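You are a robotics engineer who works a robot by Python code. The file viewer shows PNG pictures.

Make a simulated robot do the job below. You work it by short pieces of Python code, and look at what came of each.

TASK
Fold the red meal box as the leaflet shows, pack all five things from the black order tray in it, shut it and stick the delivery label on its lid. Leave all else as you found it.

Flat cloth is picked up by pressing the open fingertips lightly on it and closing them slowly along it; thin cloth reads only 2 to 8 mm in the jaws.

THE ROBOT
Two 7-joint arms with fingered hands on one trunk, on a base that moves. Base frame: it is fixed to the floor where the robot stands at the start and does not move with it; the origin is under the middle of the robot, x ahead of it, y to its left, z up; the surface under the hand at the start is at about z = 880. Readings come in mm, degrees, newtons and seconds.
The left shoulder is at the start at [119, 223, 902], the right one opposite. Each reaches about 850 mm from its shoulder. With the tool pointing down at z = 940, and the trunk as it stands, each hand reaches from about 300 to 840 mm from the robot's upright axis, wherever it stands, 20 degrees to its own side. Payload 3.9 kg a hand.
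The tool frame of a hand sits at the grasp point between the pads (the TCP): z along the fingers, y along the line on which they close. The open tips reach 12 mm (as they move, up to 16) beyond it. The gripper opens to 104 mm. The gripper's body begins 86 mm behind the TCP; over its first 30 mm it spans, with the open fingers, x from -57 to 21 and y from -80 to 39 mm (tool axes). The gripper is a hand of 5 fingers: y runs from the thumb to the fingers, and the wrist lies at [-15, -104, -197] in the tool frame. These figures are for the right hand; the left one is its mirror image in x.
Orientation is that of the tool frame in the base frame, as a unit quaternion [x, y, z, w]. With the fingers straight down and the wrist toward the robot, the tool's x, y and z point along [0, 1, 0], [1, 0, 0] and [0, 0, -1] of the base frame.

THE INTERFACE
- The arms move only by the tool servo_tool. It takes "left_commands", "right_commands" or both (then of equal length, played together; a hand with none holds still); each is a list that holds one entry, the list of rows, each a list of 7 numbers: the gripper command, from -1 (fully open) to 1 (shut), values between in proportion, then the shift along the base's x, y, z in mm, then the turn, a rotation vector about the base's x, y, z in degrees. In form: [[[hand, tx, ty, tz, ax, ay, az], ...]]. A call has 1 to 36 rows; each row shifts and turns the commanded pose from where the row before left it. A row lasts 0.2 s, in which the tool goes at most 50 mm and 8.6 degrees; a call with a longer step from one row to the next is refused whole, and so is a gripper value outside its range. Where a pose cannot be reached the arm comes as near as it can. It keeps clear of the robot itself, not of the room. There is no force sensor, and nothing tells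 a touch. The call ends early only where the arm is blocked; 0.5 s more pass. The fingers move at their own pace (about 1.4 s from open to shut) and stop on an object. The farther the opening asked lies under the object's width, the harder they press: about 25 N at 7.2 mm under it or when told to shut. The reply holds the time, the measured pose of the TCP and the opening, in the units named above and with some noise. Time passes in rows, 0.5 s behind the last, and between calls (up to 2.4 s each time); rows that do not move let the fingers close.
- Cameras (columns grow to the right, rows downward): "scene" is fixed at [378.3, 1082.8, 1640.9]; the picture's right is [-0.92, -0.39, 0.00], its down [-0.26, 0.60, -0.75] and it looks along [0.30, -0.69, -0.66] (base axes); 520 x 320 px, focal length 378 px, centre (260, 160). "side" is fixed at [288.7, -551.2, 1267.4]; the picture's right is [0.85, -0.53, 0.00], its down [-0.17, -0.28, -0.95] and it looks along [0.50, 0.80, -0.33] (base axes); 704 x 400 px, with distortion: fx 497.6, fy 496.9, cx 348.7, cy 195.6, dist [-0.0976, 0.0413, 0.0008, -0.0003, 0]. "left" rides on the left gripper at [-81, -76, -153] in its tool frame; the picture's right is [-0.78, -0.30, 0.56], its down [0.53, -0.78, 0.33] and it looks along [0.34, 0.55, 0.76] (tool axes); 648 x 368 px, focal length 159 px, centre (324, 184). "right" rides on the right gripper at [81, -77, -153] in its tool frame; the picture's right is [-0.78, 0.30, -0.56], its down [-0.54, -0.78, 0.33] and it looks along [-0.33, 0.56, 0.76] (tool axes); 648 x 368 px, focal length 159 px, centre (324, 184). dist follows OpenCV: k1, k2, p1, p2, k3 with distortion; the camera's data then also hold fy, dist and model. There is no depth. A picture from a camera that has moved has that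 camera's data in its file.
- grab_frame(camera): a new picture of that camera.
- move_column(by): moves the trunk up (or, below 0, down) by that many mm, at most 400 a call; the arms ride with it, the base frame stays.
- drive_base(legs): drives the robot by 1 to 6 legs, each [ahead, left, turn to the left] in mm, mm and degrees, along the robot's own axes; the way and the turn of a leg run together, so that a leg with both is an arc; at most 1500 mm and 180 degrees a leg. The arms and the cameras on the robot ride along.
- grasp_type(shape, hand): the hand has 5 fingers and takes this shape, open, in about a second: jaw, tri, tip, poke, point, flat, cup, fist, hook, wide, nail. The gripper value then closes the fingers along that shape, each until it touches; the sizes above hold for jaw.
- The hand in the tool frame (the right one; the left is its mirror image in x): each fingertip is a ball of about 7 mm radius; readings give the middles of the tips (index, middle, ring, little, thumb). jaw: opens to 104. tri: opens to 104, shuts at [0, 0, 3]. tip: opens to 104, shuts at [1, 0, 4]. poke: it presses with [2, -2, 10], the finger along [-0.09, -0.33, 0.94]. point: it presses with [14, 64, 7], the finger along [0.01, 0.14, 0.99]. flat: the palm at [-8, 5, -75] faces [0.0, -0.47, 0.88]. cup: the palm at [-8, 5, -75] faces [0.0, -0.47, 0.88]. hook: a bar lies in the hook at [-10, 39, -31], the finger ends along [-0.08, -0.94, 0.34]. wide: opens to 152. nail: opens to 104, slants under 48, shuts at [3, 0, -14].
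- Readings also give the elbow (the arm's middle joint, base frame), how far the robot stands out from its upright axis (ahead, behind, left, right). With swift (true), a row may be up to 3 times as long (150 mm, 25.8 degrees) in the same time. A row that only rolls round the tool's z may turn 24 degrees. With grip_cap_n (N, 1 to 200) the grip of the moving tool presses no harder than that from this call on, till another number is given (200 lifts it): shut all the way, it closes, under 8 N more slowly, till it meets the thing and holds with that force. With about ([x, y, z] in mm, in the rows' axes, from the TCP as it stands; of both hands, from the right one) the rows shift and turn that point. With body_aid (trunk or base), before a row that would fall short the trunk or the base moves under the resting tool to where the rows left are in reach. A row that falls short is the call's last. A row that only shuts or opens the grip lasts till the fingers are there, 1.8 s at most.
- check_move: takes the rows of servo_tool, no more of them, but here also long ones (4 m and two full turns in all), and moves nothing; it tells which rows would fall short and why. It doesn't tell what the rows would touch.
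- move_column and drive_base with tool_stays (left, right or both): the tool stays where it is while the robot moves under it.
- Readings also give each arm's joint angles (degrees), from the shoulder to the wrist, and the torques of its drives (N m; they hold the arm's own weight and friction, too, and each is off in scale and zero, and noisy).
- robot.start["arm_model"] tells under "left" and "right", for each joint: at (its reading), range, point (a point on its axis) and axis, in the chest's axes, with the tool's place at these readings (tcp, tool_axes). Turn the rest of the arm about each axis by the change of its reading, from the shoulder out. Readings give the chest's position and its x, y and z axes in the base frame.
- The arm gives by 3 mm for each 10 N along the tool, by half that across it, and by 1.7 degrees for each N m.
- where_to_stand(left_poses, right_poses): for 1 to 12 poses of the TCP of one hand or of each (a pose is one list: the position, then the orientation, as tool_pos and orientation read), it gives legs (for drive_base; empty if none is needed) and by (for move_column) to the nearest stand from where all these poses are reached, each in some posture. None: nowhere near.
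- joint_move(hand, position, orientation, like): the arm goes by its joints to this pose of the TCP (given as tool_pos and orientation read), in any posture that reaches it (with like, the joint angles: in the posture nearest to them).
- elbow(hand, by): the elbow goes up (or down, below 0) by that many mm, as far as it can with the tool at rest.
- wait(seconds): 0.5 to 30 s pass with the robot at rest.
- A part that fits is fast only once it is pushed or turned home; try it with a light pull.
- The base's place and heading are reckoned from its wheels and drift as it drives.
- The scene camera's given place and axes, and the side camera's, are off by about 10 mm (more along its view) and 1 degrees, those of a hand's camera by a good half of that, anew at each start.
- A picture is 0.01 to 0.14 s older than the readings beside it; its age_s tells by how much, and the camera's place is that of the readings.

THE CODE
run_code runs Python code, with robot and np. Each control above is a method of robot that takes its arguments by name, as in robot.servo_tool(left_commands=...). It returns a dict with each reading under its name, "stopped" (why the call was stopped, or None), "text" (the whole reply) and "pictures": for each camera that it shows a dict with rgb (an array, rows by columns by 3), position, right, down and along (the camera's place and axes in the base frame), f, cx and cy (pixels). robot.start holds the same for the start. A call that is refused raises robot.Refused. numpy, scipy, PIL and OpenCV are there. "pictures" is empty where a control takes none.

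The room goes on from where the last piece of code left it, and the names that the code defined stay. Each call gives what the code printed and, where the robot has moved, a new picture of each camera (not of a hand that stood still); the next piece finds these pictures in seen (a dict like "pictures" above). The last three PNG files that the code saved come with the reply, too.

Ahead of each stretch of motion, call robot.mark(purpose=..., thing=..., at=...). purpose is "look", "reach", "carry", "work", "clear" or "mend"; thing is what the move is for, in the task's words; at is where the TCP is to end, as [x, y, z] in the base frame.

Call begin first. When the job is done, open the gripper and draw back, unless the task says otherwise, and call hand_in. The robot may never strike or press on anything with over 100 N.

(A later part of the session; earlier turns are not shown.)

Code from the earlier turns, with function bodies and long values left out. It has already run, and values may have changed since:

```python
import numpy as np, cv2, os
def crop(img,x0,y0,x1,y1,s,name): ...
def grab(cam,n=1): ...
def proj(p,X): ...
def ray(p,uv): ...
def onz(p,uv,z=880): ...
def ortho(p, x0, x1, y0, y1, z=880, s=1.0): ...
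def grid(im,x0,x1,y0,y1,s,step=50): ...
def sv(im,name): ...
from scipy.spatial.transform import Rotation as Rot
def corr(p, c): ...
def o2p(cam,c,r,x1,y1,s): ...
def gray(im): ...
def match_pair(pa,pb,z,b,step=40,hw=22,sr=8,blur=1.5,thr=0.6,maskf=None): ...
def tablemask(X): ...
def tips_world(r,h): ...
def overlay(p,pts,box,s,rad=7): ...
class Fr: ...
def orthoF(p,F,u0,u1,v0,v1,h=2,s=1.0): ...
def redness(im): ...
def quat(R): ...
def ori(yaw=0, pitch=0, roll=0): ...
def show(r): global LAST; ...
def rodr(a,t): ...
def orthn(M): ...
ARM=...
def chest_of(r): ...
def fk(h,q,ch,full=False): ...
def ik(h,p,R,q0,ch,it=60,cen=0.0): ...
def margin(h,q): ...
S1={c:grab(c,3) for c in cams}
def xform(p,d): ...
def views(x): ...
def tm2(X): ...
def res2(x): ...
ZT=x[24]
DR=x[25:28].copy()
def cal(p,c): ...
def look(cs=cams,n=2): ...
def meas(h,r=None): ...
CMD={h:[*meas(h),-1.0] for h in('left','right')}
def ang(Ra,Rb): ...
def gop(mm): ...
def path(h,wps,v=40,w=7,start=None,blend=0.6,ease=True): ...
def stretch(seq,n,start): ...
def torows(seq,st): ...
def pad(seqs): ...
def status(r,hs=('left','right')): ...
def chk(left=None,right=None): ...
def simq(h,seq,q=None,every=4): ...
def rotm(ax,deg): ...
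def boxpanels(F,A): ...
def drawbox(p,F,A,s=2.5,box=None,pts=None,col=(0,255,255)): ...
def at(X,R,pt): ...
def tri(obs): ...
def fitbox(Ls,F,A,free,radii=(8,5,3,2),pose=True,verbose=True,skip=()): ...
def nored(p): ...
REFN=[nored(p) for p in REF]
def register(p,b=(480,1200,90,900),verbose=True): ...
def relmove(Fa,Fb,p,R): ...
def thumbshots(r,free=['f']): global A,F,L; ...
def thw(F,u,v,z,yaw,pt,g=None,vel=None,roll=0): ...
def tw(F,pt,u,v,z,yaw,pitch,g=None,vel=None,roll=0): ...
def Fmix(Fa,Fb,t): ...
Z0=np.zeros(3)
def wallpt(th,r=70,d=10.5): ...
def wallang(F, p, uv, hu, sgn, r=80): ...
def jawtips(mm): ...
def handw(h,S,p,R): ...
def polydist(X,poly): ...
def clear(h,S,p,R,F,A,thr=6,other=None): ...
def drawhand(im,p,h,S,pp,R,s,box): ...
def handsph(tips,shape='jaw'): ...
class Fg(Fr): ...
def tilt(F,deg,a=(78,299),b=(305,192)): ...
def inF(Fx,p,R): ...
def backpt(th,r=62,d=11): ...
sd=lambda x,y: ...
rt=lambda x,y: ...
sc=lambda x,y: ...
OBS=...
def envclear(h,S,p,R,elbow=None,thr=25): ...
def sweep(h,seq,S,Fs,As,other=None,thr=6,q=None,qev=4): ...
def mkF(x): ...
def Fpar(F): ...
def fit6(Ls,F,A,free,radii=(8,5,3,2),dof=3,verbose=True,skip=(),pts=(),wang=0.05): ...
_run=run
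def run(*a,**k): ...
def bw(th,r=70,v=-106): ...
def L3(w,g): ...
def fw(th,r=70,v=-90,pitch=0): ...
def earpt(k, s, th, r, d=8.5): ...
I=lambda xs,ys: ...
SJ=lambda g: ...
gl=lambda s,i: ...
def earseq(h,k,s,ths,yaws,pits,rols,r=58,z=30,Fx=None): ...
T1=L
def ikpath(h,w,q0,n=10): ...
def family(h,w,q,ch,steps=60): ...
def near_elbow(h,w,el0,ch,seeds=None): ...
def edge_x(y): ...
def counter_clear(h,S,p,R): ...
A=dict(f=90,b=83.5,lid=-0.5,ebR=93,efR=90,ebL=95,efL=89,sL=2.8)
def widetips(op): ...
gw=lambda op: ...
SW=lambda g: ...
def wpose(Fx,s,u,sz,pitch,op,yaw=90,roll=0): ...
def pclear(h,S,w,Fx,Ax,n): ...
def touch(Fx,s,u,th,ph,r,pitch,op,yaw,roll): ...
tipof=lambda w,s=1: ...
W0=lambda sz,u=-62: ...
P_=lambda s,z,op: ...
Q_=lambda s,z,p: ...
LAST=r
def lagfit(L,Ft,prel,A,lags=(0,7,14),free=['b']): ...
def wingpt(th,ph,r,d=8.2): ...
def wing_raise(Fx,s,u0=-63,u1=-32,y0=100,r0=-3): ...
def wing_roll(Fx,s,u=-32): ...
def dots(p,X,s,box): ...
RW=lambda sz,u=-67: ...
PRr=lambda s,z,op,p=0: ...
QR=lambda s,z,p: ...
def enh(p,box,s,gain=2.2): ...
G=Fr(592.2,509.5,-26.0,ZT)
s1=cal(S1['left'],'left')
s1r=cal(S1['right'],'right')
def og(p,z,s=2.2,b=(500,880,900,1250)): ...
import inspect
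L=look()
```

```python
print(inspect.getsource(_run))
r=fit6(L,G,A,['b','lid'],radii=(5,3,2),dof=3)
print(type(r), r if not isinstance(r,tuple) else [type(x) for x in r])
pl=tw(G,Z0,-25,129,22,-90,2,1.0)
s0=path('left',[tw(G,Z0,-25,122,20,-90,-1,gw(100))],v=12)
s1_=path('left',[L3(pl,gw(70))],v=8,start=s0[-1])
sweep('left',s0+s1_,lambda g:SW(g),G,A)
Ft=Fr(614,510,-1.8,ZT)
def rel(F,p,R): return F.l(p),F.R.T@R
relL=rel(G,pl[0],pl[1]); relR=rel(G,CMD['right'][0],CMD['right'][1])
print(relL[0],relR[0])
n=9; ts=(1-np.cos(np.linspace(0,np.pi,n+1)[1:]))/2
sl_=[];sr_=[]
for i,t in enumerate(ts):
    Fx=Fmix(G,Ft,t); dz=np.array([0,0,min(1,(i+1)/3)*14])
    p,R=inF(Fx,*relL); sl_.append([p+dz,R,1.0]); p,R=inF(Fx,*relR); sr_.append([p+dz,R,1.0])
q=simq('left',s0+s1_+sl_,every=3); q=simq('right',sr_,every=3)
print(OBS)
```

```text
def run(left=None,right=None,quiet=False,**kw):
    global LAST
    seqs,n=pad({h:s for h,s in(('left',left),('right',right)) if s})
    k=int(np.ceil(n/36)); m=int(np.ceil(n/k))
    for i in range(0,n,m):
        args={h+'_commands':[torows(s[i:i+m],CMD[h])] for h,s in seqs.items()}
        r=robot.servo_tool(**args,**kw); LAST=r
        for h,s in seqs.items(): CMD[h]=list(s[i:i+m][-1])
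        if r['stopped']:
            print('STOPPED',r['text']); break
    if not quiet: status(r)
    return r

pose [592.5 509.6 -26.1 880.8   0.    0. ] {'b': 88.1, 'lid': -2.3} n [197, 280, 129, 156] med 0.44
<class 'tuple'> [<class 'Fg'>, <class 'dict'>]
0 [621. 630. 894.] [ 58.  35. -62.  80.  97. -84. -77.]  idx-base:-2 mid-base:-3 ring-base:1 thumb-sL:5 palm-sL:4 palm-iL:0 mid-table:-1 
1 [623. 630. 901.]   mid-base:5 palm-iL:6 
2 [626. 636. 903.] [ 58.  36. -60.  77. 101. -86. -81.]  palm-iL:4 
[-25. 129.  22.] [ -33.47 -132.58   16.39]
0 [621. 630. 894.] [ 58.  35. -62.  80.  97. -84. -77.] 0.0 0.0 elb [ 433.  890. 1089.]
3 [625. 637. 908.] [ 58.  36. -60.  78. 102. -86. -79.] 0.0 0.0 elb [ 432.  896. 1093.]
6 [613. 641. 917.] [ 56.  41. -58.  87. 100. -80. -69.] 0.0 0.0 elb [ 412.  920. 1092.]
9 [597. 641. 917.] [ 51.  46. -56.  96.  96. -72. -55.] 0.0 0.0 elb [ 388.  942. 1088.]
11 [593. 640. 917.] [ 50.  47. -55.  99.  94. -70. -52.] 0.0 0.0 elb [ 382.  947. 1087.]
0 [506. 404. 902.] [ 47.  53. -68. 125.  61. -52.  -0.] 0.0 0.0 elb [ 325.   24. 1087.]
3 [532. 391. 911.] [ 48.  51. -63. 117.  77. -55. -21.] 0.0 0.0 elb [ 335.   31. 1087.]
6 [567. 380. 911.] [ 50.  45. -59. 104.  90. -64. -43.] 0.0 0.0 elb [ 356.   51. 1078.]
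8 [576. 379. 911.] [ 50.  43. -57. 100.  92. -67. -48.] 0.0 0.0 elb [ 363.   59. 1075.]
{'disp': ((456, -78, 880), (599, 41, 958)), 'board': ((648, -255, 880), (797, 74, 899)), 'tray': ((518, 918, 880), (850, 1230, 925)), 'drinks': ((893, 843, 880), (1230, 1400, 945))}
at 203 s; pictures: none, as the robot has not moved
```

```python
robot.mark(purpose='reach',thing='red meal box, left wall',at=list(map(float,pl[0])))
r=run(left=s0+s1_+[L3(pl,1.0)])
print(r['left_fingertips'])
robot.mark(purpose='carry',thing='red meal box',at=list(map(float,sl_[-1][0])))
r=run(left=sl_,right=sr_)
print(r['left_fingertips'],r['right_fingertips'])
L=look()
Fh=Fr(614,510,-1.8,ZT+14)
rr=fit6(L,Fh,A,['b','lid'],radii=(8,5,3,2),dof=6)
sv(drawbox(L['side'],rr[0],rr[1],s=2),'a.png')
sv(drawbox(L['scene'],rr[0],rr[1],s=2.5),'b.png')
```

```text
t 207.2 stopped: None
  left [627.9 636.1 903.5] err [ 1.62 -0.3   0.65] rot [ 0.2 -0.  -0.4] wide 0.3 q [ 58.  35. -60.  78. 101. -86. -80.] elb [ 432.  894. 1090.]
  right [505.2 404.2 896. ] err [ 1.21 -0.81 -1.24] rot [-0.1  0.2  0. ] wide 9.9 q [ 48.  53. -70. 126.  60. -50.   2.] elb [ 327.   23. 1092.]
[[-7.6, 5.8, 3.8], [10.1, 6.9, 3.8], [27.2, 8.1, 0.5], [42.5, 6.7, -12.1], [-1.3, -11.9, 3.0]]
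t 210.1 stopped: None
  left [592.4 638.2 917.7] err [-0.66 -1.52  0.85] rot [-0.3  0.3 -0. ] wide 0.2 q [ 51.  48. -57. 100.  95. -70. -51.] elb [ 384.  948. 1087.]
  right [575.1 377.9 911.2] err [-1.28 -0.63 -0.04] rot [0.  0.2 0. ] wide 9.6 q [ 58.  47. -69. 101.  97. -60. -48.] elb [ 370.   48. 1106.]
[[-4.7, 5.6, 5.0], [11.9, 6.9, 4.3], [28.0, 8.5, 0.3], [43.2, 7.3, -10.6], [-0.6, -12.2, 2.8]] [[6.2, 12.6, 4.1], [-9.6, 13.0, 2.5], [-26.9, 11.6, -1.0], [-41.9, 12.2, -13.0], [1.0, -5.8, 1.4]]
pose [618.  508.7  -3.6 895.4  -0.    0.4] {'b': 87.6, 'lid': -1.6} n [200, 158, 160, 172] med 0.44
at 210 s; pictures: scene, right, left, side, a.png, b.png
```

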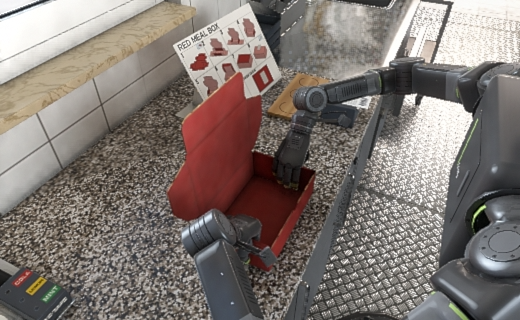

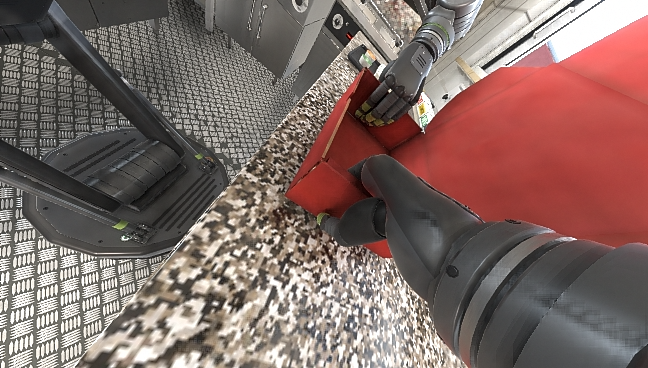

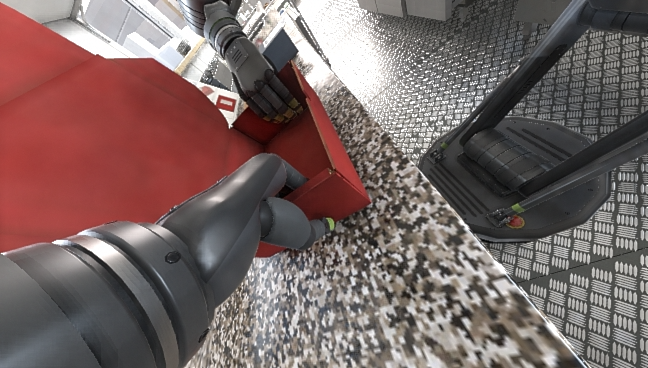

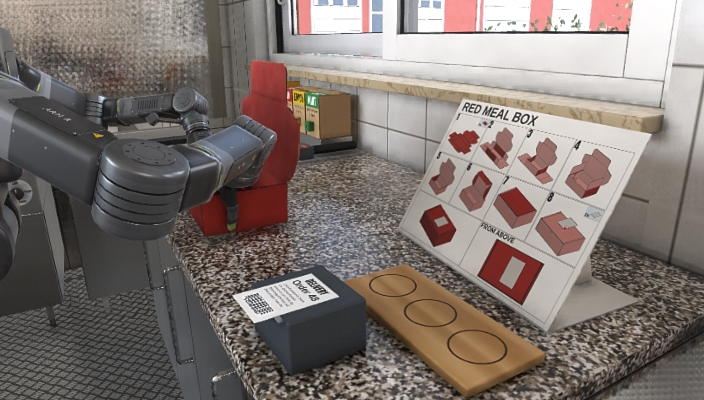

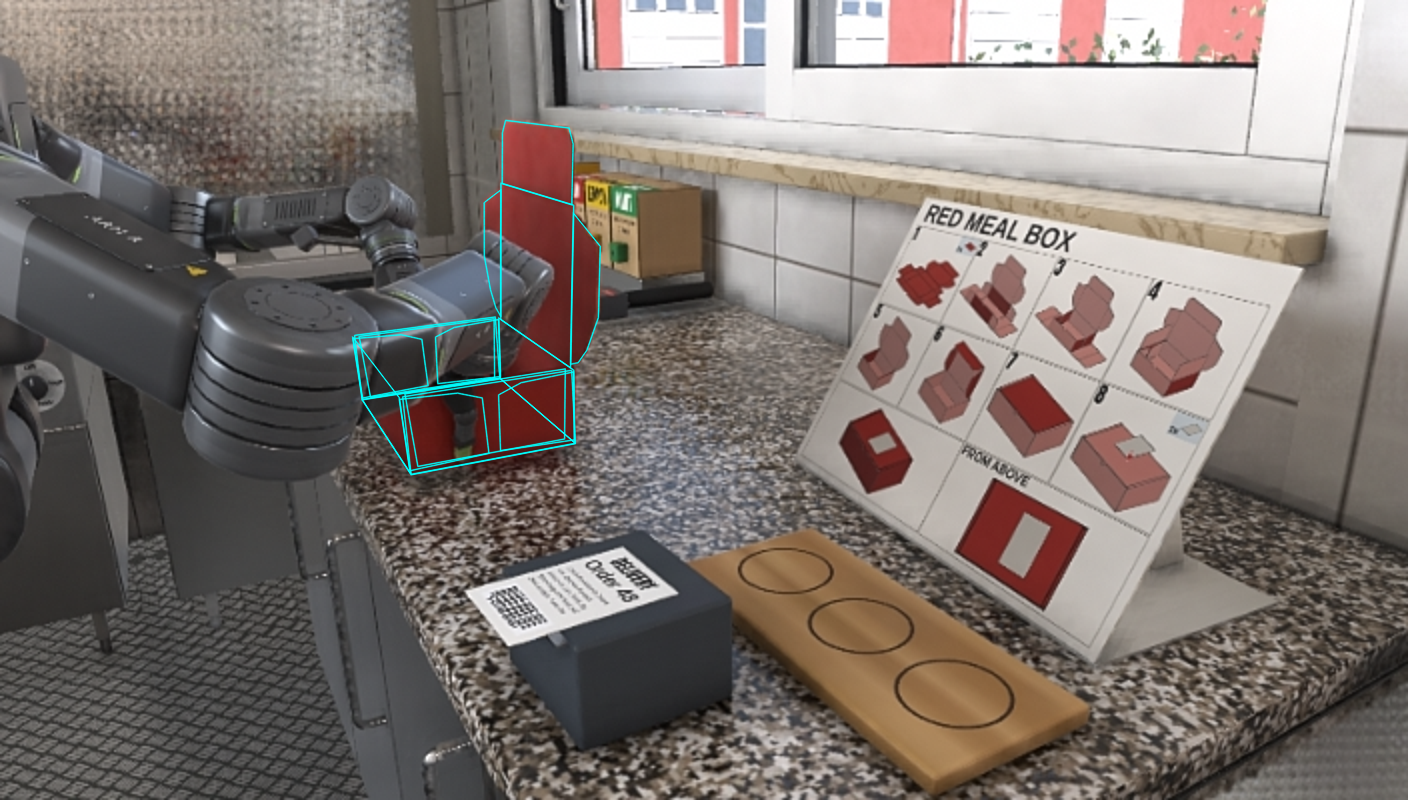

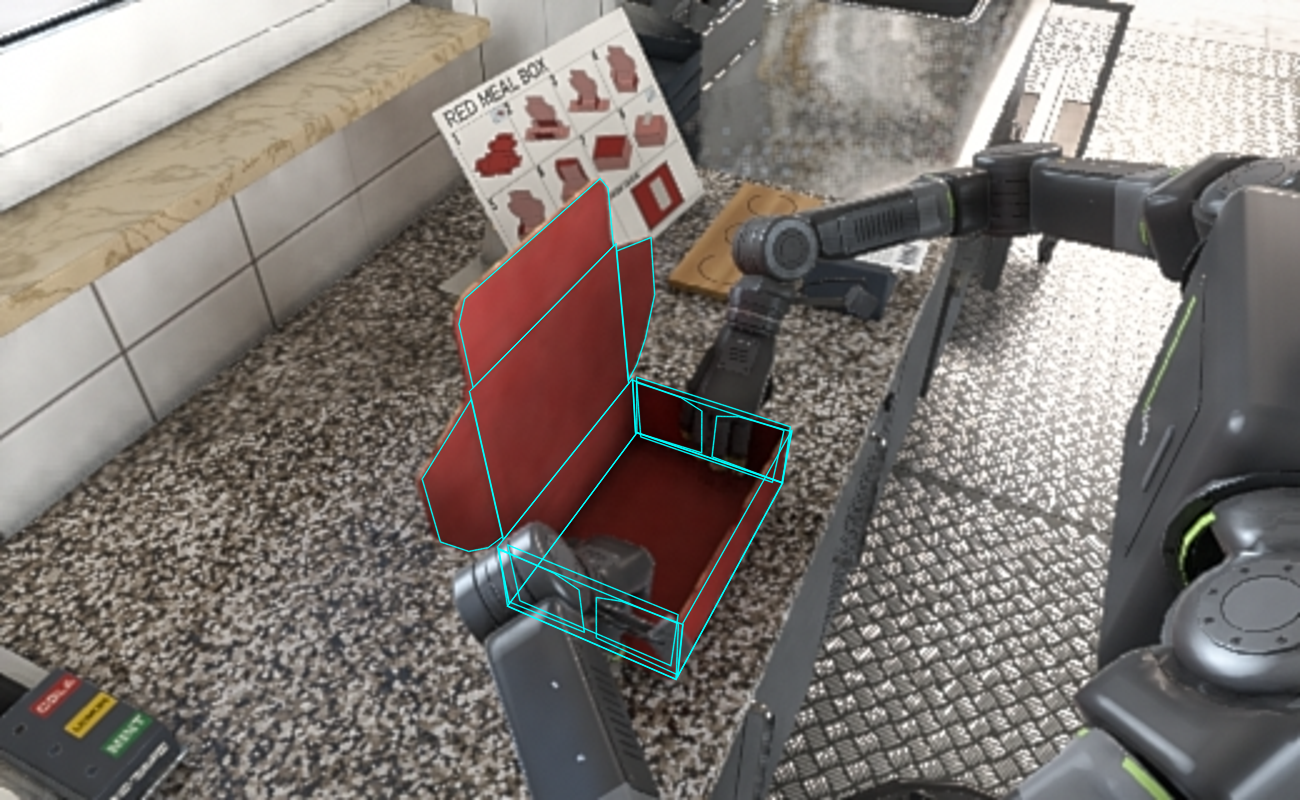

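```python
Gh=rr[0]; Lh=L
print(type(T1), T1.keys() if isinstance(T1,dict) else '')
for nm in ['s1','s1r']:
    p=globals()[nm]; print(nm,p['position'],p['rgb'].shape)
sv(og(s1,915),'a.png')
sv(drawbox(s1,None,A,s=2),'b.png')
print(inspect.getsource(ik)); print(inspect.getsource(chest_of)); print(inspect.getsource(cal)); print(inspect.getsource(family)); print(DR)
```

```text
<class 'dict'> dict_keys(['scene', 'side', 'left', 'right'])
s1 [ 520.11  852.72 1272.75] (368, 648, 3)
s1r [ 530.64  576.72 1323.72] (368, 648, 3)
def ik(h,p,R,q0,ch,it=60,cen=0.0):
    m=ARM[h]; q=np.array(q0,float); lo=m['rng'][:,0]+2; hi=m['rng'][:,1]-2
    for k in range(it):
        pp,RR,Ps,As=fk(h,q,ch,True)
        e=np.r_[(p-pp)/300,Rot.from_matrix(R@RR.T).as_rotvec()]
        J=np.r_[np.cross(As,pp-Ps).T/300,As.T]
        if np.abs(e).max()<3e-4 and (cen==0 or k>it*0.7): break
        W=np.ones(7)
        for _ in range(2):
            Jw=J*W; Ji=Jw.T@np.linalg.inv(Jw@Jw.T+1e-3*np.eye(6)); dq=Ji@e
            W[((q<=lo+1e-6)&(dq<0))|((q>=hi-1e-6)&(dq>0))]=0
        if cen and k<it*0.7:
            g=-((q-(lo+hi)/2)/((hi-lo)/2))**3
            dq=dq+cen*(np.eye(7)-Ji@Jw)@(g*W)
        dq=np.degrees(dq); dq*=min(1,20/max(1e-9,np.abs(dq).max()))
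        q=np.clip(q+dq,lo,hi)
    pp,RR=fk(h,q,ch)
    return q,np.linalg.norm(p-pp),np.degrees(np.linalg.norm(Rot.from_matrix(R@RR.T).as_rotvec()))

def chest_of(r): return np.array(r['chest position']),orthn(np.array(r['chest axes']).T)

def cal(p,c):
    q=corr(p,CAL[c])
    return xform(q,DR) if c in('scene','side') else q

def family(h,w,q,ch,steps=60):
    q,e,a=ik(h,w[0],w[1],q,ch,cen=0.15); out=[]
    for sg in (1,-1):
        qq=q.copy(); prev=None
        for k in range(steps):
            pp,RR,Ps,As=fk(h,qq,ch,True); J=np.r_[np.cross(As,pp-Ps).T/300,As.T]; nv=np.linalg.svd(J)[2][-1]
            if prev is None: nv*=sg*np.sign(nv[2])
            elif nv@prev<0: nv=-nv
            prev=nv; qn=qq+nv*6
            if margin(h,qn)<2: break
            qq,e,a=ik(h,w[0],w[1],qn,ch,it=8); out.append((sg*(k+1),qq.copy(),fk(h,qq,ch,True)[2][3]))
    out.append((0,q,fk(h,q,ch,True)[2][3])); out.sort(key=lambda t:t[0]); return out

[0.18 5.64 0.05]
at 210 s; pictures: a.png, b.png
```

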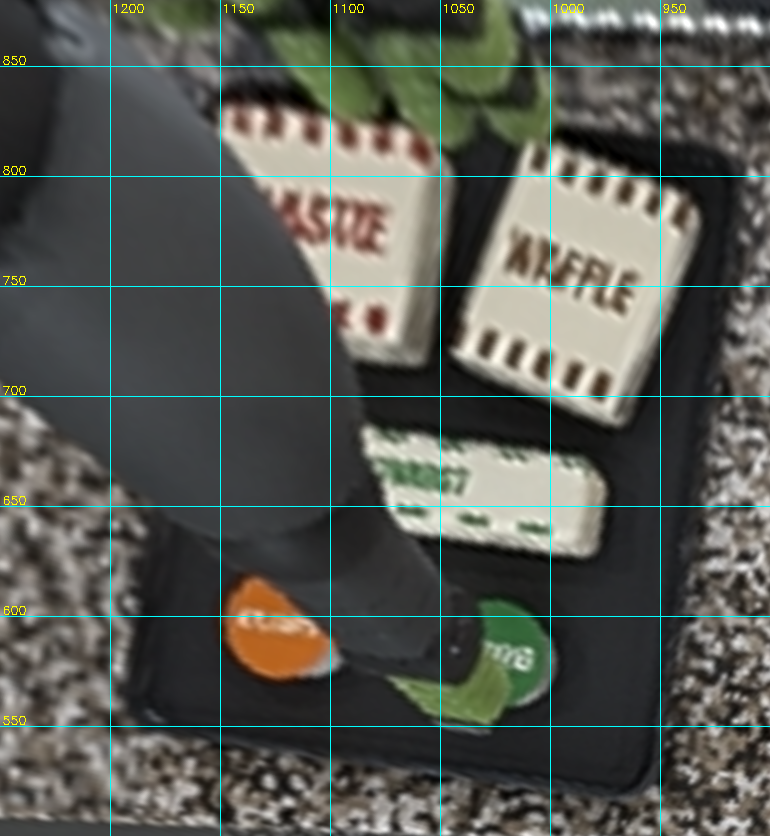

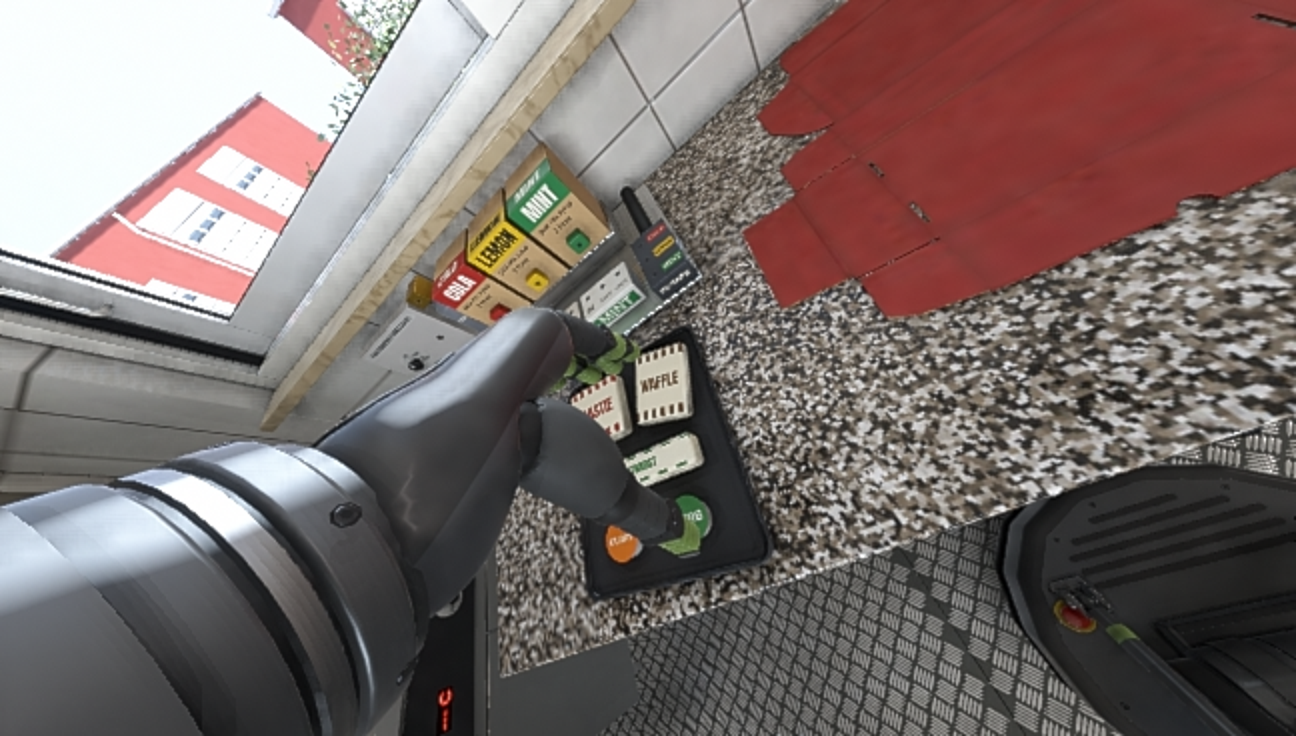

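```python
ch0=chest_of(LAST)
def best(h,p,R,ch,seeds):
    out=[]
    for q0 in seeds:
        q,e,a=ik(h,np.array(p,float),R,q0,ch,it=80,cen=0.2)
        if e<2 and a<1: out.append((margin(h,q),q.round(0),fk(h,q,ch,True)[2][3].round(0)))
    out.sort(key=lambda t:-t[0]); return out[0] if out else None
qL=np.array(LAST['left_joint angles']); qR=np.array(LAST['right_joint angles'])
print(ARM['right']['rng'].T)
print(robot.start['chest position'] if 'chest position' in robot.start else robot.start.keys())
for D in (0,80,120,160,200):
    ch=(ch0[0]+ch0[1][:,1]*D,ch0[1]); print('D',D)
    for nm,p,R in [('toastie x',(780,1110,900),ori(-6,0)),('toastie y',(780,1110,900),ori(84,0)),('waffle x',(755,990,897),ori(-20,0)),('waffle y',(755,990,897),ori(70,0)),('long',(660,1055,900),ori(-6,0))]:
        print('  ',nm,best('left',p,R,ch,[qL,[40,30,-30,70,60,-50,0]]))
    for yw,pt in [(0,90),(-20,90),(0,75)]:
        print('   label',yw,pt,best('right',(472,-19,957),ori(yw,pt),ch,[qR,[0,30,-30,70,60,-50,0],[-20,30,0,90,0,40,0],[-20,40,0,90,90,-40,0]]))
```

```text
[[ -66.  -23. -147.    2. -164. -115. -172.]
 [ 170.  147.  147.  144.  164.  115.  172.]]
[84.6, 1.6, 917.1]
D 0
   toastie x None
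   toastie y None
   waffle x (np.float64(50.10939648166192), array([ 48.,  50., -30.,  52.,  76., -61., -36.]), array([ 368.,  966., 1096.]))
   waffle y (np.float64(29.160398333461345), array([ 54.,  43., -45.,  62.,  23., -86.,  81.]), array([ 404.,  932., 1092.]))
   long (np.float64(66.92379400746667), array([ 24.,  71., -26.,  74.,  84., -48., -16.]), array([ 261., 1032., 1134.]))
   label 0 90 (np.float64(40.30974688013623), array([-26.,  23.,  33.,  83.,   1.,  64.,  40.]), array([ 53., 147., 954.]))
   label -20 90 (np.float64(37.724405251587015), array([-28.,  15.,  31.,  93.,  15.,  52.,  14.]), array([ 39., 192., 943.]))
   label 0 75 (np.float64(33.03118302862606), array([-33.,  23.,  39.,  95., -10.,  47.,  51.]), array([ 19., 146., 972.]))
D 80
   toastie x (np.float64(40.18282004157189), array([ 54.,  48., -31.,  42.,  68., -57., -27.]), array([ 392., 1035., 1106.]))
   toastie y (np.float64(32.24619492439936), array([ 63.,  33., -39.,  36.,  12., -83.,  81.]), array([ 455.,  963., 1112.]))
   waffle x (np.float64(58.96135631048769), array([ 46.,  53., -39.,  69.,  72., -56., -17.]), array([ 359., 1054., 1094.]))
   waffle y (np.float64(20.272899204163465), array([ 53.,  38., -47.,  70.,  20., -95.,  88.]), array([ 417.,  990., 1078.]))
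   long (np.float64(54.67096812076811), array([ 21.,  71., -26.,  89.,  70., -48.,   5.]), array([ 258., 1111., 1129.]))
   label 0 90 (np.float64(43.38266518530433), array([-19.,  32.,  36.,  65.,   1.,  72.,  47.]), array([ 94., 181., 966.]))
   label -20 90 (np.float64(43.74503060190399), array([-22.,  21.,  38.,  80.,   9.,  55.,  27.]), array([ 74., 236., 942.]))
   label 0 75 (np.float64(38.610477554973656), array([-27.,  31.,  43.,  78., -12.,  55.,  58.]), array([ 56., 184., 979.]))
D 120
   toastie x (np.float64(51.7359726547395), array([ 51.,  50., -36.,  54.,  68., -55., -15.]), array([ 379., 1084., 1101.]))
   toastie y (np.float64(25.955496875676033), array([ 60.,  32., -40.,  44.,  13., -89.,  85.]), array([ 451., 1001., 1099.]))
   waffle x (np.float64(59.975625336058926), array([ 47.,  52., -44.,  75.,  69., -55.,  -8.]), array([ 363., 1092., 1094.]))
   waffle y (np.float64(16.171924398444048), array([ 53.,  35., -47.,  72.,  18., -99.,  90.]), array([ 426., 1013., 1070.]))
   long (np.float64(48.48960059998649), array([ 23.,  71., -31.,  96.,  63., -49.,  14.]), array([ 264., 1150., 1128.]))
   label 0 90 (np.float64(37.696394288410914), array([-15.,  38.,  33.,  53.,   3.,  77.,  49.]), array([119., 192., 981.]))
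   label -20 90 (np.float64(47.630472639938446), array([-18.,  25.,  40.,  72.,   7.,  58.,  31.]), array([ 94., 253., 947.]))
   label 0 75 (np.float64(41.293101242010216), array([-25.,  37.,  42.,  68., -10.,  60.,  59.]), array([ 77., 197., 991.]))
D 160
   toastie x (np.float64(60.26366497976695), array([ 50.,  51., -41.,  62.,  65., -54.,  -5.]), array([ 375., 1128., 1100.]))
   toastie y (np.float64(21.202950543929134), array([ 53.,  20., -11.,  50., -15., -94.,  76.]), array([ 455.,  986., 1056.]))
   waffle x (np.float64(60.06508162051127), array([ 48.,  51., -47.,  79.,  64., -55.,  -0.]), array([ 371., 1126., 1093.]))
   waffle y (np.float64(12.636934495467997), array([  42.,   14.,  -14.,   74.,  -16., -102.,   71.]), array([ 422.,  951., 1002.]))
   long (np.float64(43.25369025376381), array([ 26.,  69., -35., 101.,  57., -52.,  23.]), array([ 274., 1186., 1122.]))
   label 0 90 (np.float64(29.183421219816196), array([-8., 45., 25., 36.,  8., 86., 50.]), array([ 158.,  201., 1004.]))
   label -20 90 (np.float64(50.97099711801129), array([-15.,  31.,  40.,  62.,   7.,  62.,  35.]), array([115., 264., 959.]))
   label 0 75 (np.float64(44.39279792545807), array([-22.,  44.,  37.,  55.,  -4.,  66.,  57.]), array([ 101.,  206., 1012.]))
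D 200
   toastie x (np.float64(60.66700034003284), array([ 50.,  51., -45.,  69.,  61., -54.,   4.]), array([ 376., 1167., 1099.]))
   toastie y (np.float64(17.781536019386607), array([ 51.,  15.,  -8.,  54., -20., -97.,  77.]), array([ 456., 1000., 1044.]))
   waffle x (np.float64(59.298358713545944), array([ 49.,  49., -51.,  83.,  60., -56.,   7.]), array([ 383., 1157., 1090.]))
   waffle y (np.float64(11.048096206655288), array([  42.,    8.,  -14.,   74.,  -22., -104.,   71.]), array([425., 958., 997.]))
   long (np.float64(38.92058291331661), array([ 30.,  66., -39., 105.,  51., -55.,  30.]), array([ 288., 1218., 1113.]))
   label 0 90 None
   label -20 90 (np.float64(46.32977267151479), array([-13.,  40.,  32.,  48.,  16.,  68.,  34.]), array([135., 264., 985.]))
   label 0 75 (np.float64(34.97943425244697), array([-15.,  54.,  23.,  37.,   7.,  76.,  55.]), array([ 141.,  213., 1041.]))
at 210 s; pictures: none, as the robot has not moved
```

```python
ch0=chest_of(LAST); pose0=np.array(LAST['robot x, y, heading']); m0={h:meas(h) for h in ('left','right')}
robot.mark(purpose='carry',thing='red meal box',at=list(map(float,CMD['left'][0]+[3.6,115,0])))
r=robot.drive_base(legs=[[0,115,0]]); LAST=r
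print(r['text'])
```

```text
time_s: 211.9
left_tool_pos: [598.2, 753.9, 917.5]
left_orientation: [1.0, -0.018, -0.001, 0.02]
left_opening: 0.2
left_shape: wide
left_fingertips: [[-3.5, 5.8, 4.0], [11.9, 6.9, 4.3], [28.0, 8.5, 0.3], [42.6, 7.5, -12.8], [-0.6, -12.2, 2.8]]
left_joint angles: [51.2, 47.5, -56.7, 99.5, 94.7, -69.7, -50.8]
left_joint torques: [17.96, 6.23, 6.04, 3.11, 0.32, 1.12, 0.15]
left_elbow: [391.3, 1065.5, 1090.6]
right_tool_pos: [579.7, 493.0, 910.7]
right_orientation: [0.016, 0.999, 0.034, -0.001]
right_opening: 9.6
right_shape: wide
right_fingertips: [[6.2, 12.6, 4.1], [-9.6, 13.0, 2.5], [-26.9, 11.6, -1.0], [-40.9, 12.9, -12.7], [1.0, -5.8, 1.4]]
right_joint angles: [57.9, 47.1, -69.1, 101.3, 97.4, -60.2, -48.0]
right_joint torques: [14.22, 2.94, 6.83, 3.31, 0.83, 0.2, -0.01]
right_elbow: [373.9, 164.0, 1107.3]
trunk travel left (down, up): [-343.0, 49.0]
robot x, y, heading: [174.7, 620.3, -1.9]
stands out: [487.0, 339.0, 534.0, 524.0]
chest position: [148.1, 621.1, 1228.4]
chest axes: [[0.9993, -0.0354, -0.0112], [0.0354, 0.9994, -0.0013], [0.0112, 0.0009, 0.9999]]
at 212 s; pictures: scene, right, left, side
```

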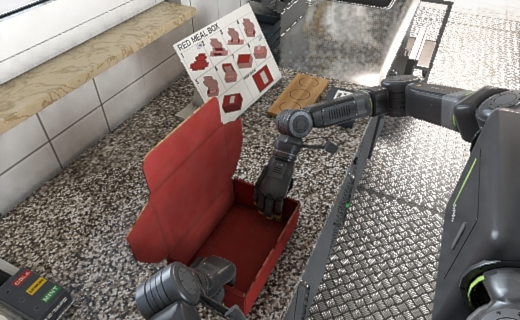

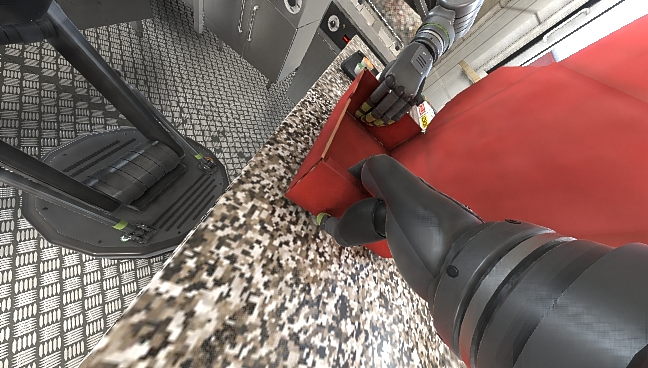

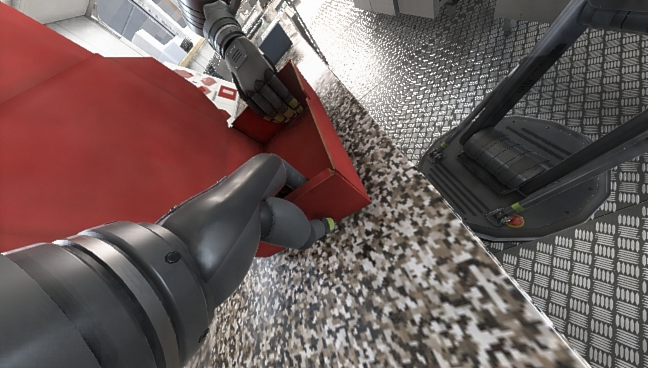

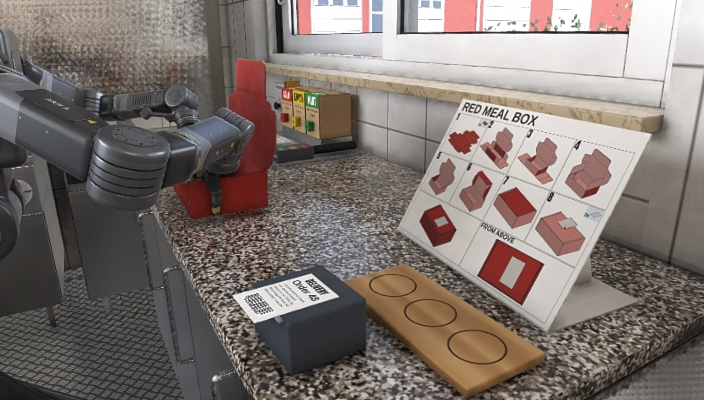

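```python
L=look()
for h in ('left','right'):
    print(h, meas(h)[0]-m0[h][0])
for h in ('left','right'):
    print(h,'before'); register(Lh[h]); print(h,'after'); register(L[h])
Fh2=Fr(623.3,624,-3.7,ZT+14.5)
for cs in (['scene','side'],['left','right']):
    print(cs); fit6({c:Lh[c] for c in cs},Fr(618,508.7,-3.6,ZT+14.5),A,['b','lid'],radii=(5,3,2),dof=3)
    fit6({c:L[c] for c in cs},Fh2,A,['b','lid'],radii=(5,3,2),dof=3)
```

```text
left [  5.8 115.7  -0.2]
right [  4.6 115.1  -0.5]
left before
n 133 dpos [ 1.94  1.56 -0.05] drot [ 0.06  0.07 -0.  ] med 0.32714697005448556
left after
n 117 dpos [3.04 2.99 0.87] drot [ 0.06  0.04 -0.01] med 0.27993027813343474
right before
n 133 dpos [1.   1.64 0.08] drot [-0.01  0.13 -0.02] med 0.18053243495074867
right after
n 95 dpos [0.62 1.83 1.18] drot [-0.04  0.16  0.13] med 0.2344259542101099
['scene', 'side']
pose [619.1 509.3  -3.8 895.3   0.    0. ] {'b': 87.1, 'lid': -0.8} n [212, 163] med 0.37
pose [623.6 624.5  -4.1 895.3   0.    0. ] {'b': 87.4, 'lid': -0.9} n [200, 194] med 0.31
['left', 'right']
pose [617.6 508.8  -3.8 895.3   0.    0. ] {'b': 87.4, 'lid': -0.6} n [166, 165] med 0.35
pose [621.  620.8  -4.  895.3   0.    0. ] {'b': 88.5, 'lid': -2.0} n [148, 171] med 0.39
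at 212 s; pictures: none, as the robot has not moved
```

```python
dd=np.array([-2.0,-2.7,0.0])
DR=DR+dd
REFN=[xform(p,dd) for p in REFN]; s1=xform(s1,dd); s1r=xform(s1r,dd); T1={c:xform(p,dd) for c,p in T1.items()}
Rz=Rot.from_euler('z',-0.1,degrees=True).as_matrix()
for h in ('left','right'):
    CMD[h][0]=CMD[h][0]+(meas(h)[0]-m0[h][0])*[1,1,0]; CMD[h][1]=Rz@CMD[h][1]
G=Fr(621.5,621.6,-4.0,ZT); A.update(b=87.4,lid=-1.0)
dn={h:[CMD[h][0]-[0,0,14.0],CMD[h][1],1.0] for h in CMD}
down={h:path(h,[dn[h]],v=7) for h in CMD}
opn={h:[L3(dn[h],gw(44))] for h in CMD}
upL=path('left',[(dn['left'][0]+[0,0,95],None,gw(44),30),(np.array([600,850,1030.]),ori(-55,0),gw(60)),(np.array([610,1040,1010.]),ori(-8,0),gw(72))],v=42,w=7.5,start=opn['left'][0],blend=0.9)
upR=path('right',[(dn['right'][0]+[0,0,100],None,gw(44),30),(G.w([-60,-225,150]),ori(65,10),gw(44),35)],start=opn['right'][0],blend=0.9)
print(len(upL),len(upR))
sweep('left',down['left']+opn['left']+upL,lambda g:SW(g),G,A); print()
sweep('right',down['right']+opn['right']+upR,lambda g:SW(g),G,A)
```

```text
16 8
0 [599. 755. 910.] [ 50.  47. -56.  98.  94. -70. -52.]  idx-efL:-3 mid-efL:-4 ring-efL:-3 thumb-efL:-1 ring-ebL:4 lit-ebL:-2 idx-sL:-0 mid-sL:-1 ring-sL:-1 lit-sL:1 thumb-sL:-4 idx-iL:-8 mid-iL:-8 ring-iL:-9 lit-iL:-7 thumb-iL:4 
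1 [599. 755. 903.]   idx-efL:-3 mid-efL:-4 ring-efL:-3 thumb-efL:-1 ring-ebL:4 lit-ebL:-2 idx-sL:-0 mid-sL:-1 ring-sL:-1 lit-sL:1 thumb-sL:-4 palm-sL:6 idx-iL:-8 mid-iL:-8 ring-iL:-9 lit-iL:-7 thumb-iL:4 palm-iL:2 
2 [599. 755. 903.]   palm-sL:6 palm-iL:2 
4 [599. 755. 946.] [ 53.  48. -54. 101.  96. -73. -49.]   
8 [ 599.  796. 1012.] [ 58.  58. -53. 109.  96. -71. -31.]   
12 [ 602.  880. 1027.] [ 55.  73. -50. 115.  89. -63.  -8.]   
16 [ 608.  996. 1015.] [ 45.  87. -46. 114.  81. -53.  11.]   
18 [ 610. 1040. 1010.] [ 41.  91. -45. 111.  77. -50.  19.]   

0 [581. 494. 904.] [ 55.  46. -65. 100.  95. -62. -49.]  idx-efR:-2 mid-efR:-1 ring-efR:0 thumb-efR:-2 ring-ebR:6 lit-ebR:2 idx-sR:1 mid-sR:2 ring-sR:3 lit-sR:5 thumb-sR:-5 idx-iR:-7 mid-iR:-6 ring-iR:-5 lit-iR:-3 thumb-iR:3 palm-iR:3 
1 [581. 494. 897.]   idx-base:3 mid-base:3 thumb-base:2 idx-efR:-2 mid-efR:-1 ring-efR:0 thumb-efR:-2 palm-efR:4 ring-ebR:6 lit-ebR:2 idx-sR:1 mid-sR:2 ring-sR:3 lit-sR:5 thumb-sR:-5 palm-sR:-0 idx-iR:-7 mid-iR:-6 ring-iR:-5 lit-iR:-3 thumb-iR:3 palm-iR:-3 thumb-table:3 
2 [581. 494. 897.]   idx-base:5 mid-base:5 palm-efR:4 palm-sR:-0 palm-iR:-3 thumb-table:2 
4 [581. 494. 941.] [ 53.  44. -57. 102.  94. -69. -45.]   
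8 [ 561.  440. 1017.] [ 53.  59. -49. 115.  99. -65. -32.]   
10 [ 546.  401. 1031.] [ 46.  70. -43. 121. 101. -58. -27.]
at 212 s; pictures: none, as the robot has not moved
```

```python
robot.mark(purpose='carry',thing='red meal box',at=list(map(float,dn['left'][0])))
r=run(left=down['left'],right=down['right'],quiet=True)
robot.mark(purpose='clear',thing='red meal box',at=list(map(float,dn['left'][0])))
r=run(left=opn['left'],right=opn['right'])
L=look()
rr=fit6(L,G,A,['b','lid'],radii=(5,3,2),dof=3)
sv(enh(L['left'],(230,40,420,200),6),'a.png')
sv(enh(L['scene'],(190,140,320,270),7),'b.png')
sv(enh(L['right'],(260,60,440,260),5),'c.png')
```

```text
t 214.4 stopped: None
  left [597.8 752.2 904.8] err [-1.06 -3.22  1.95] rot [-0.3  0.2 -0.2] wide 42.1 q [ 50.  47. -57.  98.  94. -69. -52.] elb [ 386. 1065. 1083.]
  right [577.7 492.3 896.4] err [-3.28 -1.33 -0.84] rot [ 0.1  0.2 -0.1] wide 43.6 q [ 56.  47. -69. 100.  97. -59. -50.] elb [ 371.  164. 1101.]
pose [622.1 621.4  -4.1 880.8   0.    0. ] {'b': 87.5, 'lid': -1.2} n [191, 207, 146, 169] med 0.35
at 214 s; pictures: scene, right, left, side, a.png, b.png, c.png
```

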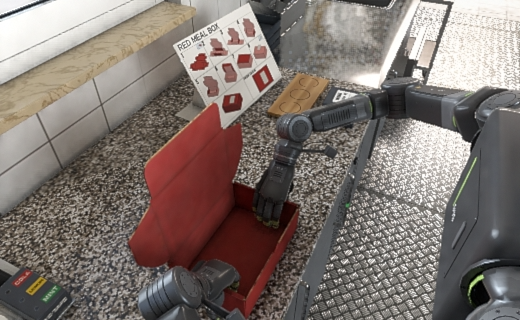

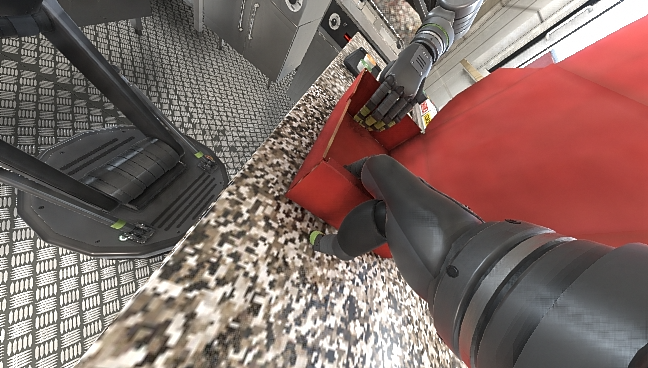

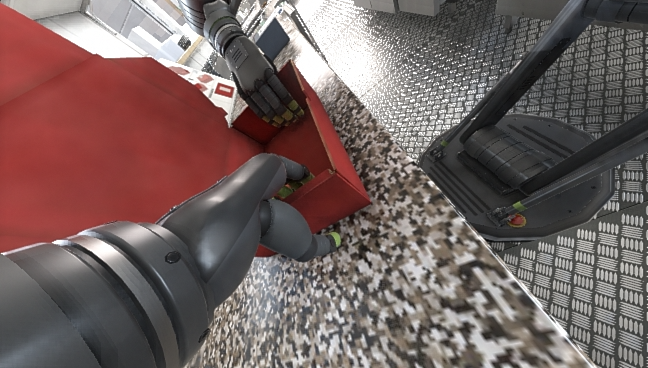

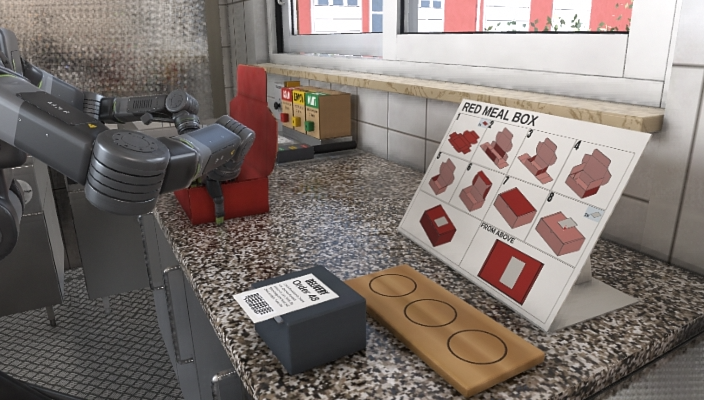

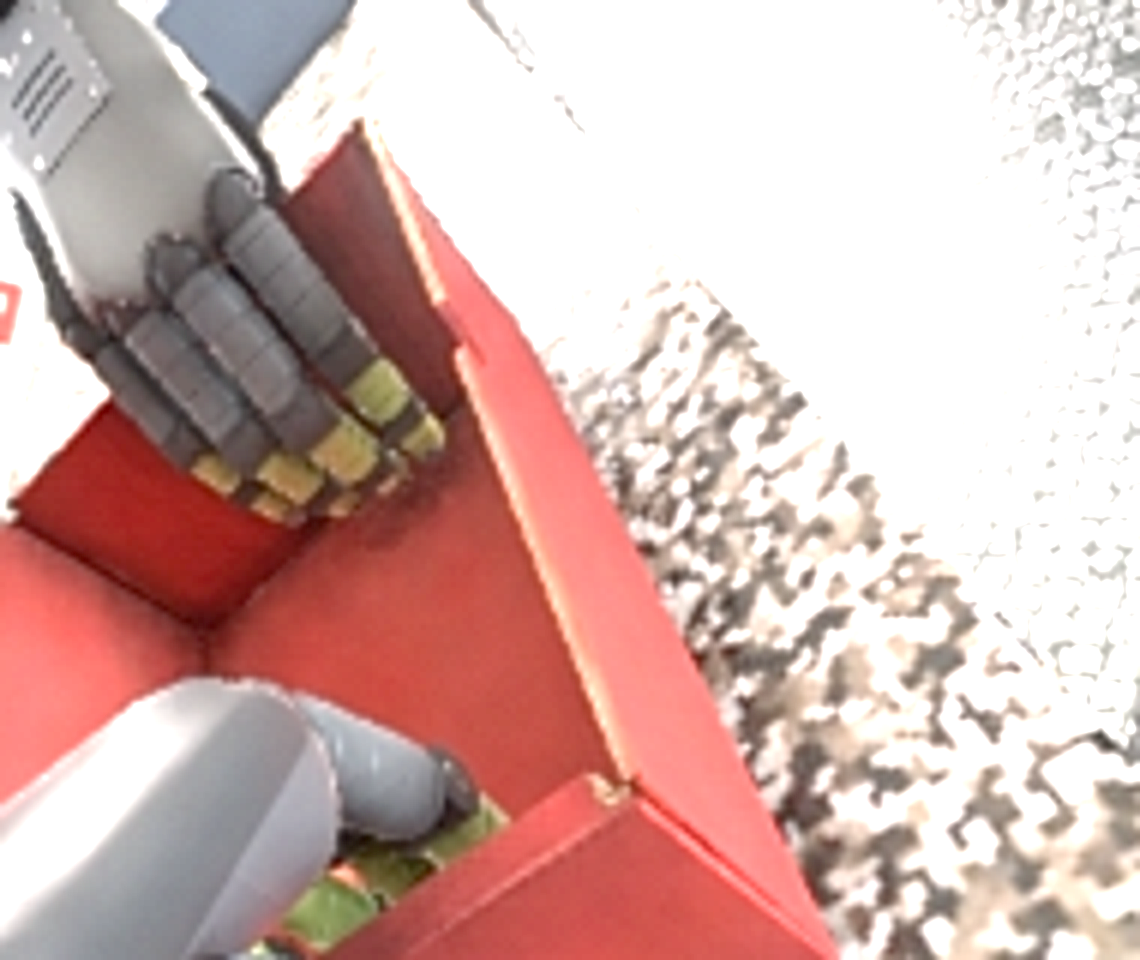

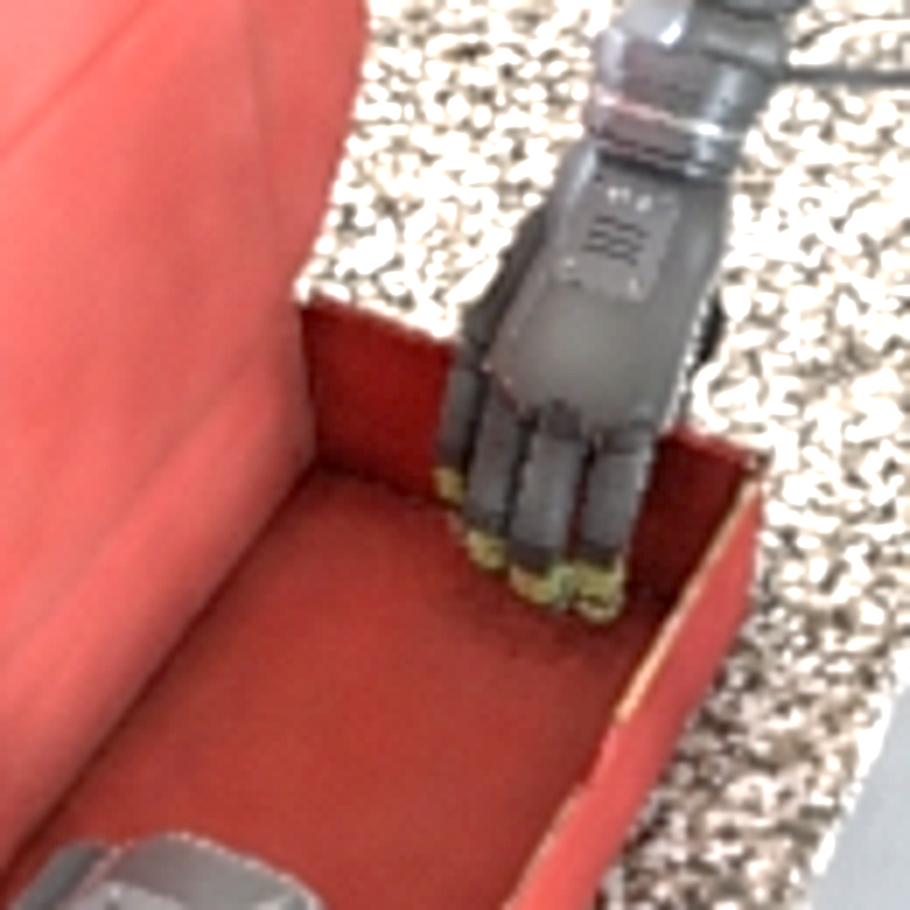

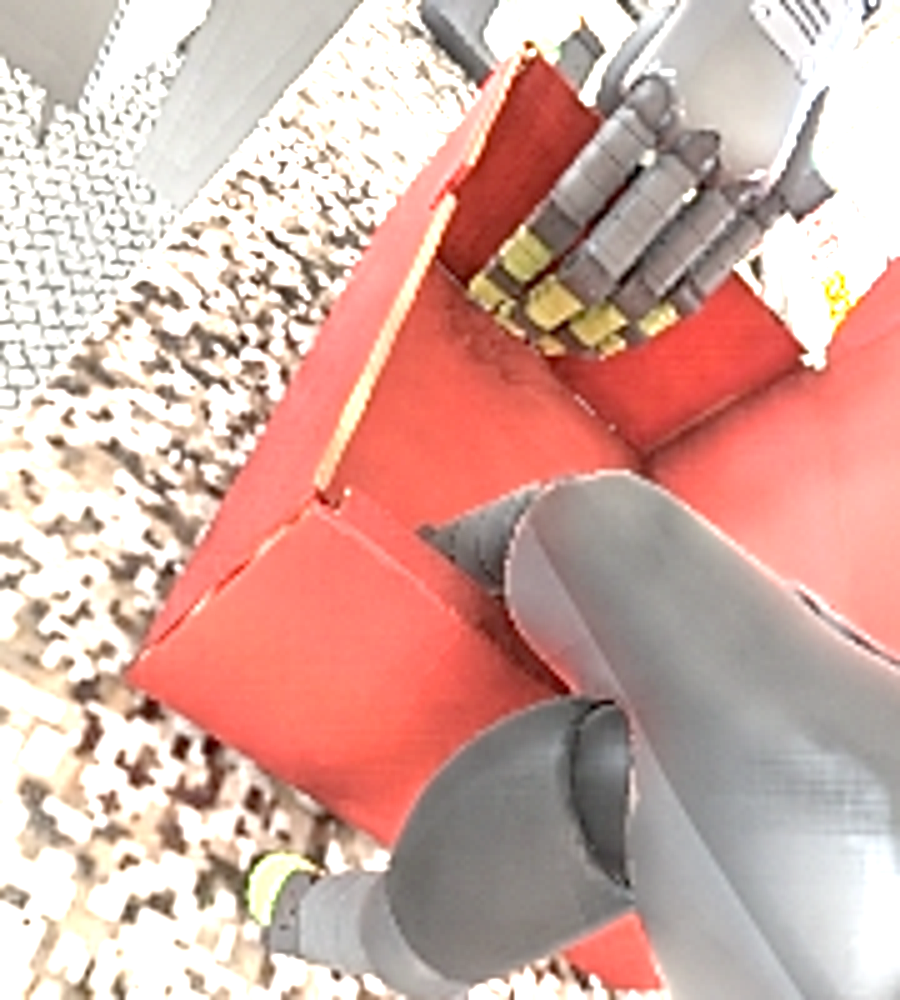

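```python
G=Fr(622.1,621.4,-4.1,ZT); A.update(b=87.5,lid=-1.2)
robot.mark(purpose='reach',thing='things in the black order tray',at=[610,1040,1010])
r=run(left=upL,right=upR)
L=look(); H1=L
sv(drawbox(L['left'],None,A,s=2.2),'a.png')
sv(og(L['left'],915),'b.png')
sv(enh(L['scene'],(120,90,320,320),5),'c.png')
```

```text
t 218.8 stopped: None
  left [ 607.8 1037.2 1011.2] err [-2.2 -2.8  1.2] rot [-0.2 -0.3 -0.3] wide 74.9 q [ 46.  91. -49. 112.  78. -50.  20.] elb [ 223. 1170. 1231.]
  right [ 542.9  398.9 1029.5] err [-3.05 -2.43 -1.35] rot [-0.1  0.1 -0. ] wide 43.1 q [ 60.  74. -59. 121. 105. -52. -29.] elb [ 260.   82. 1181.]
at 219 s; pictures: scene, right, left, side, a.png, b.png, c.png
```

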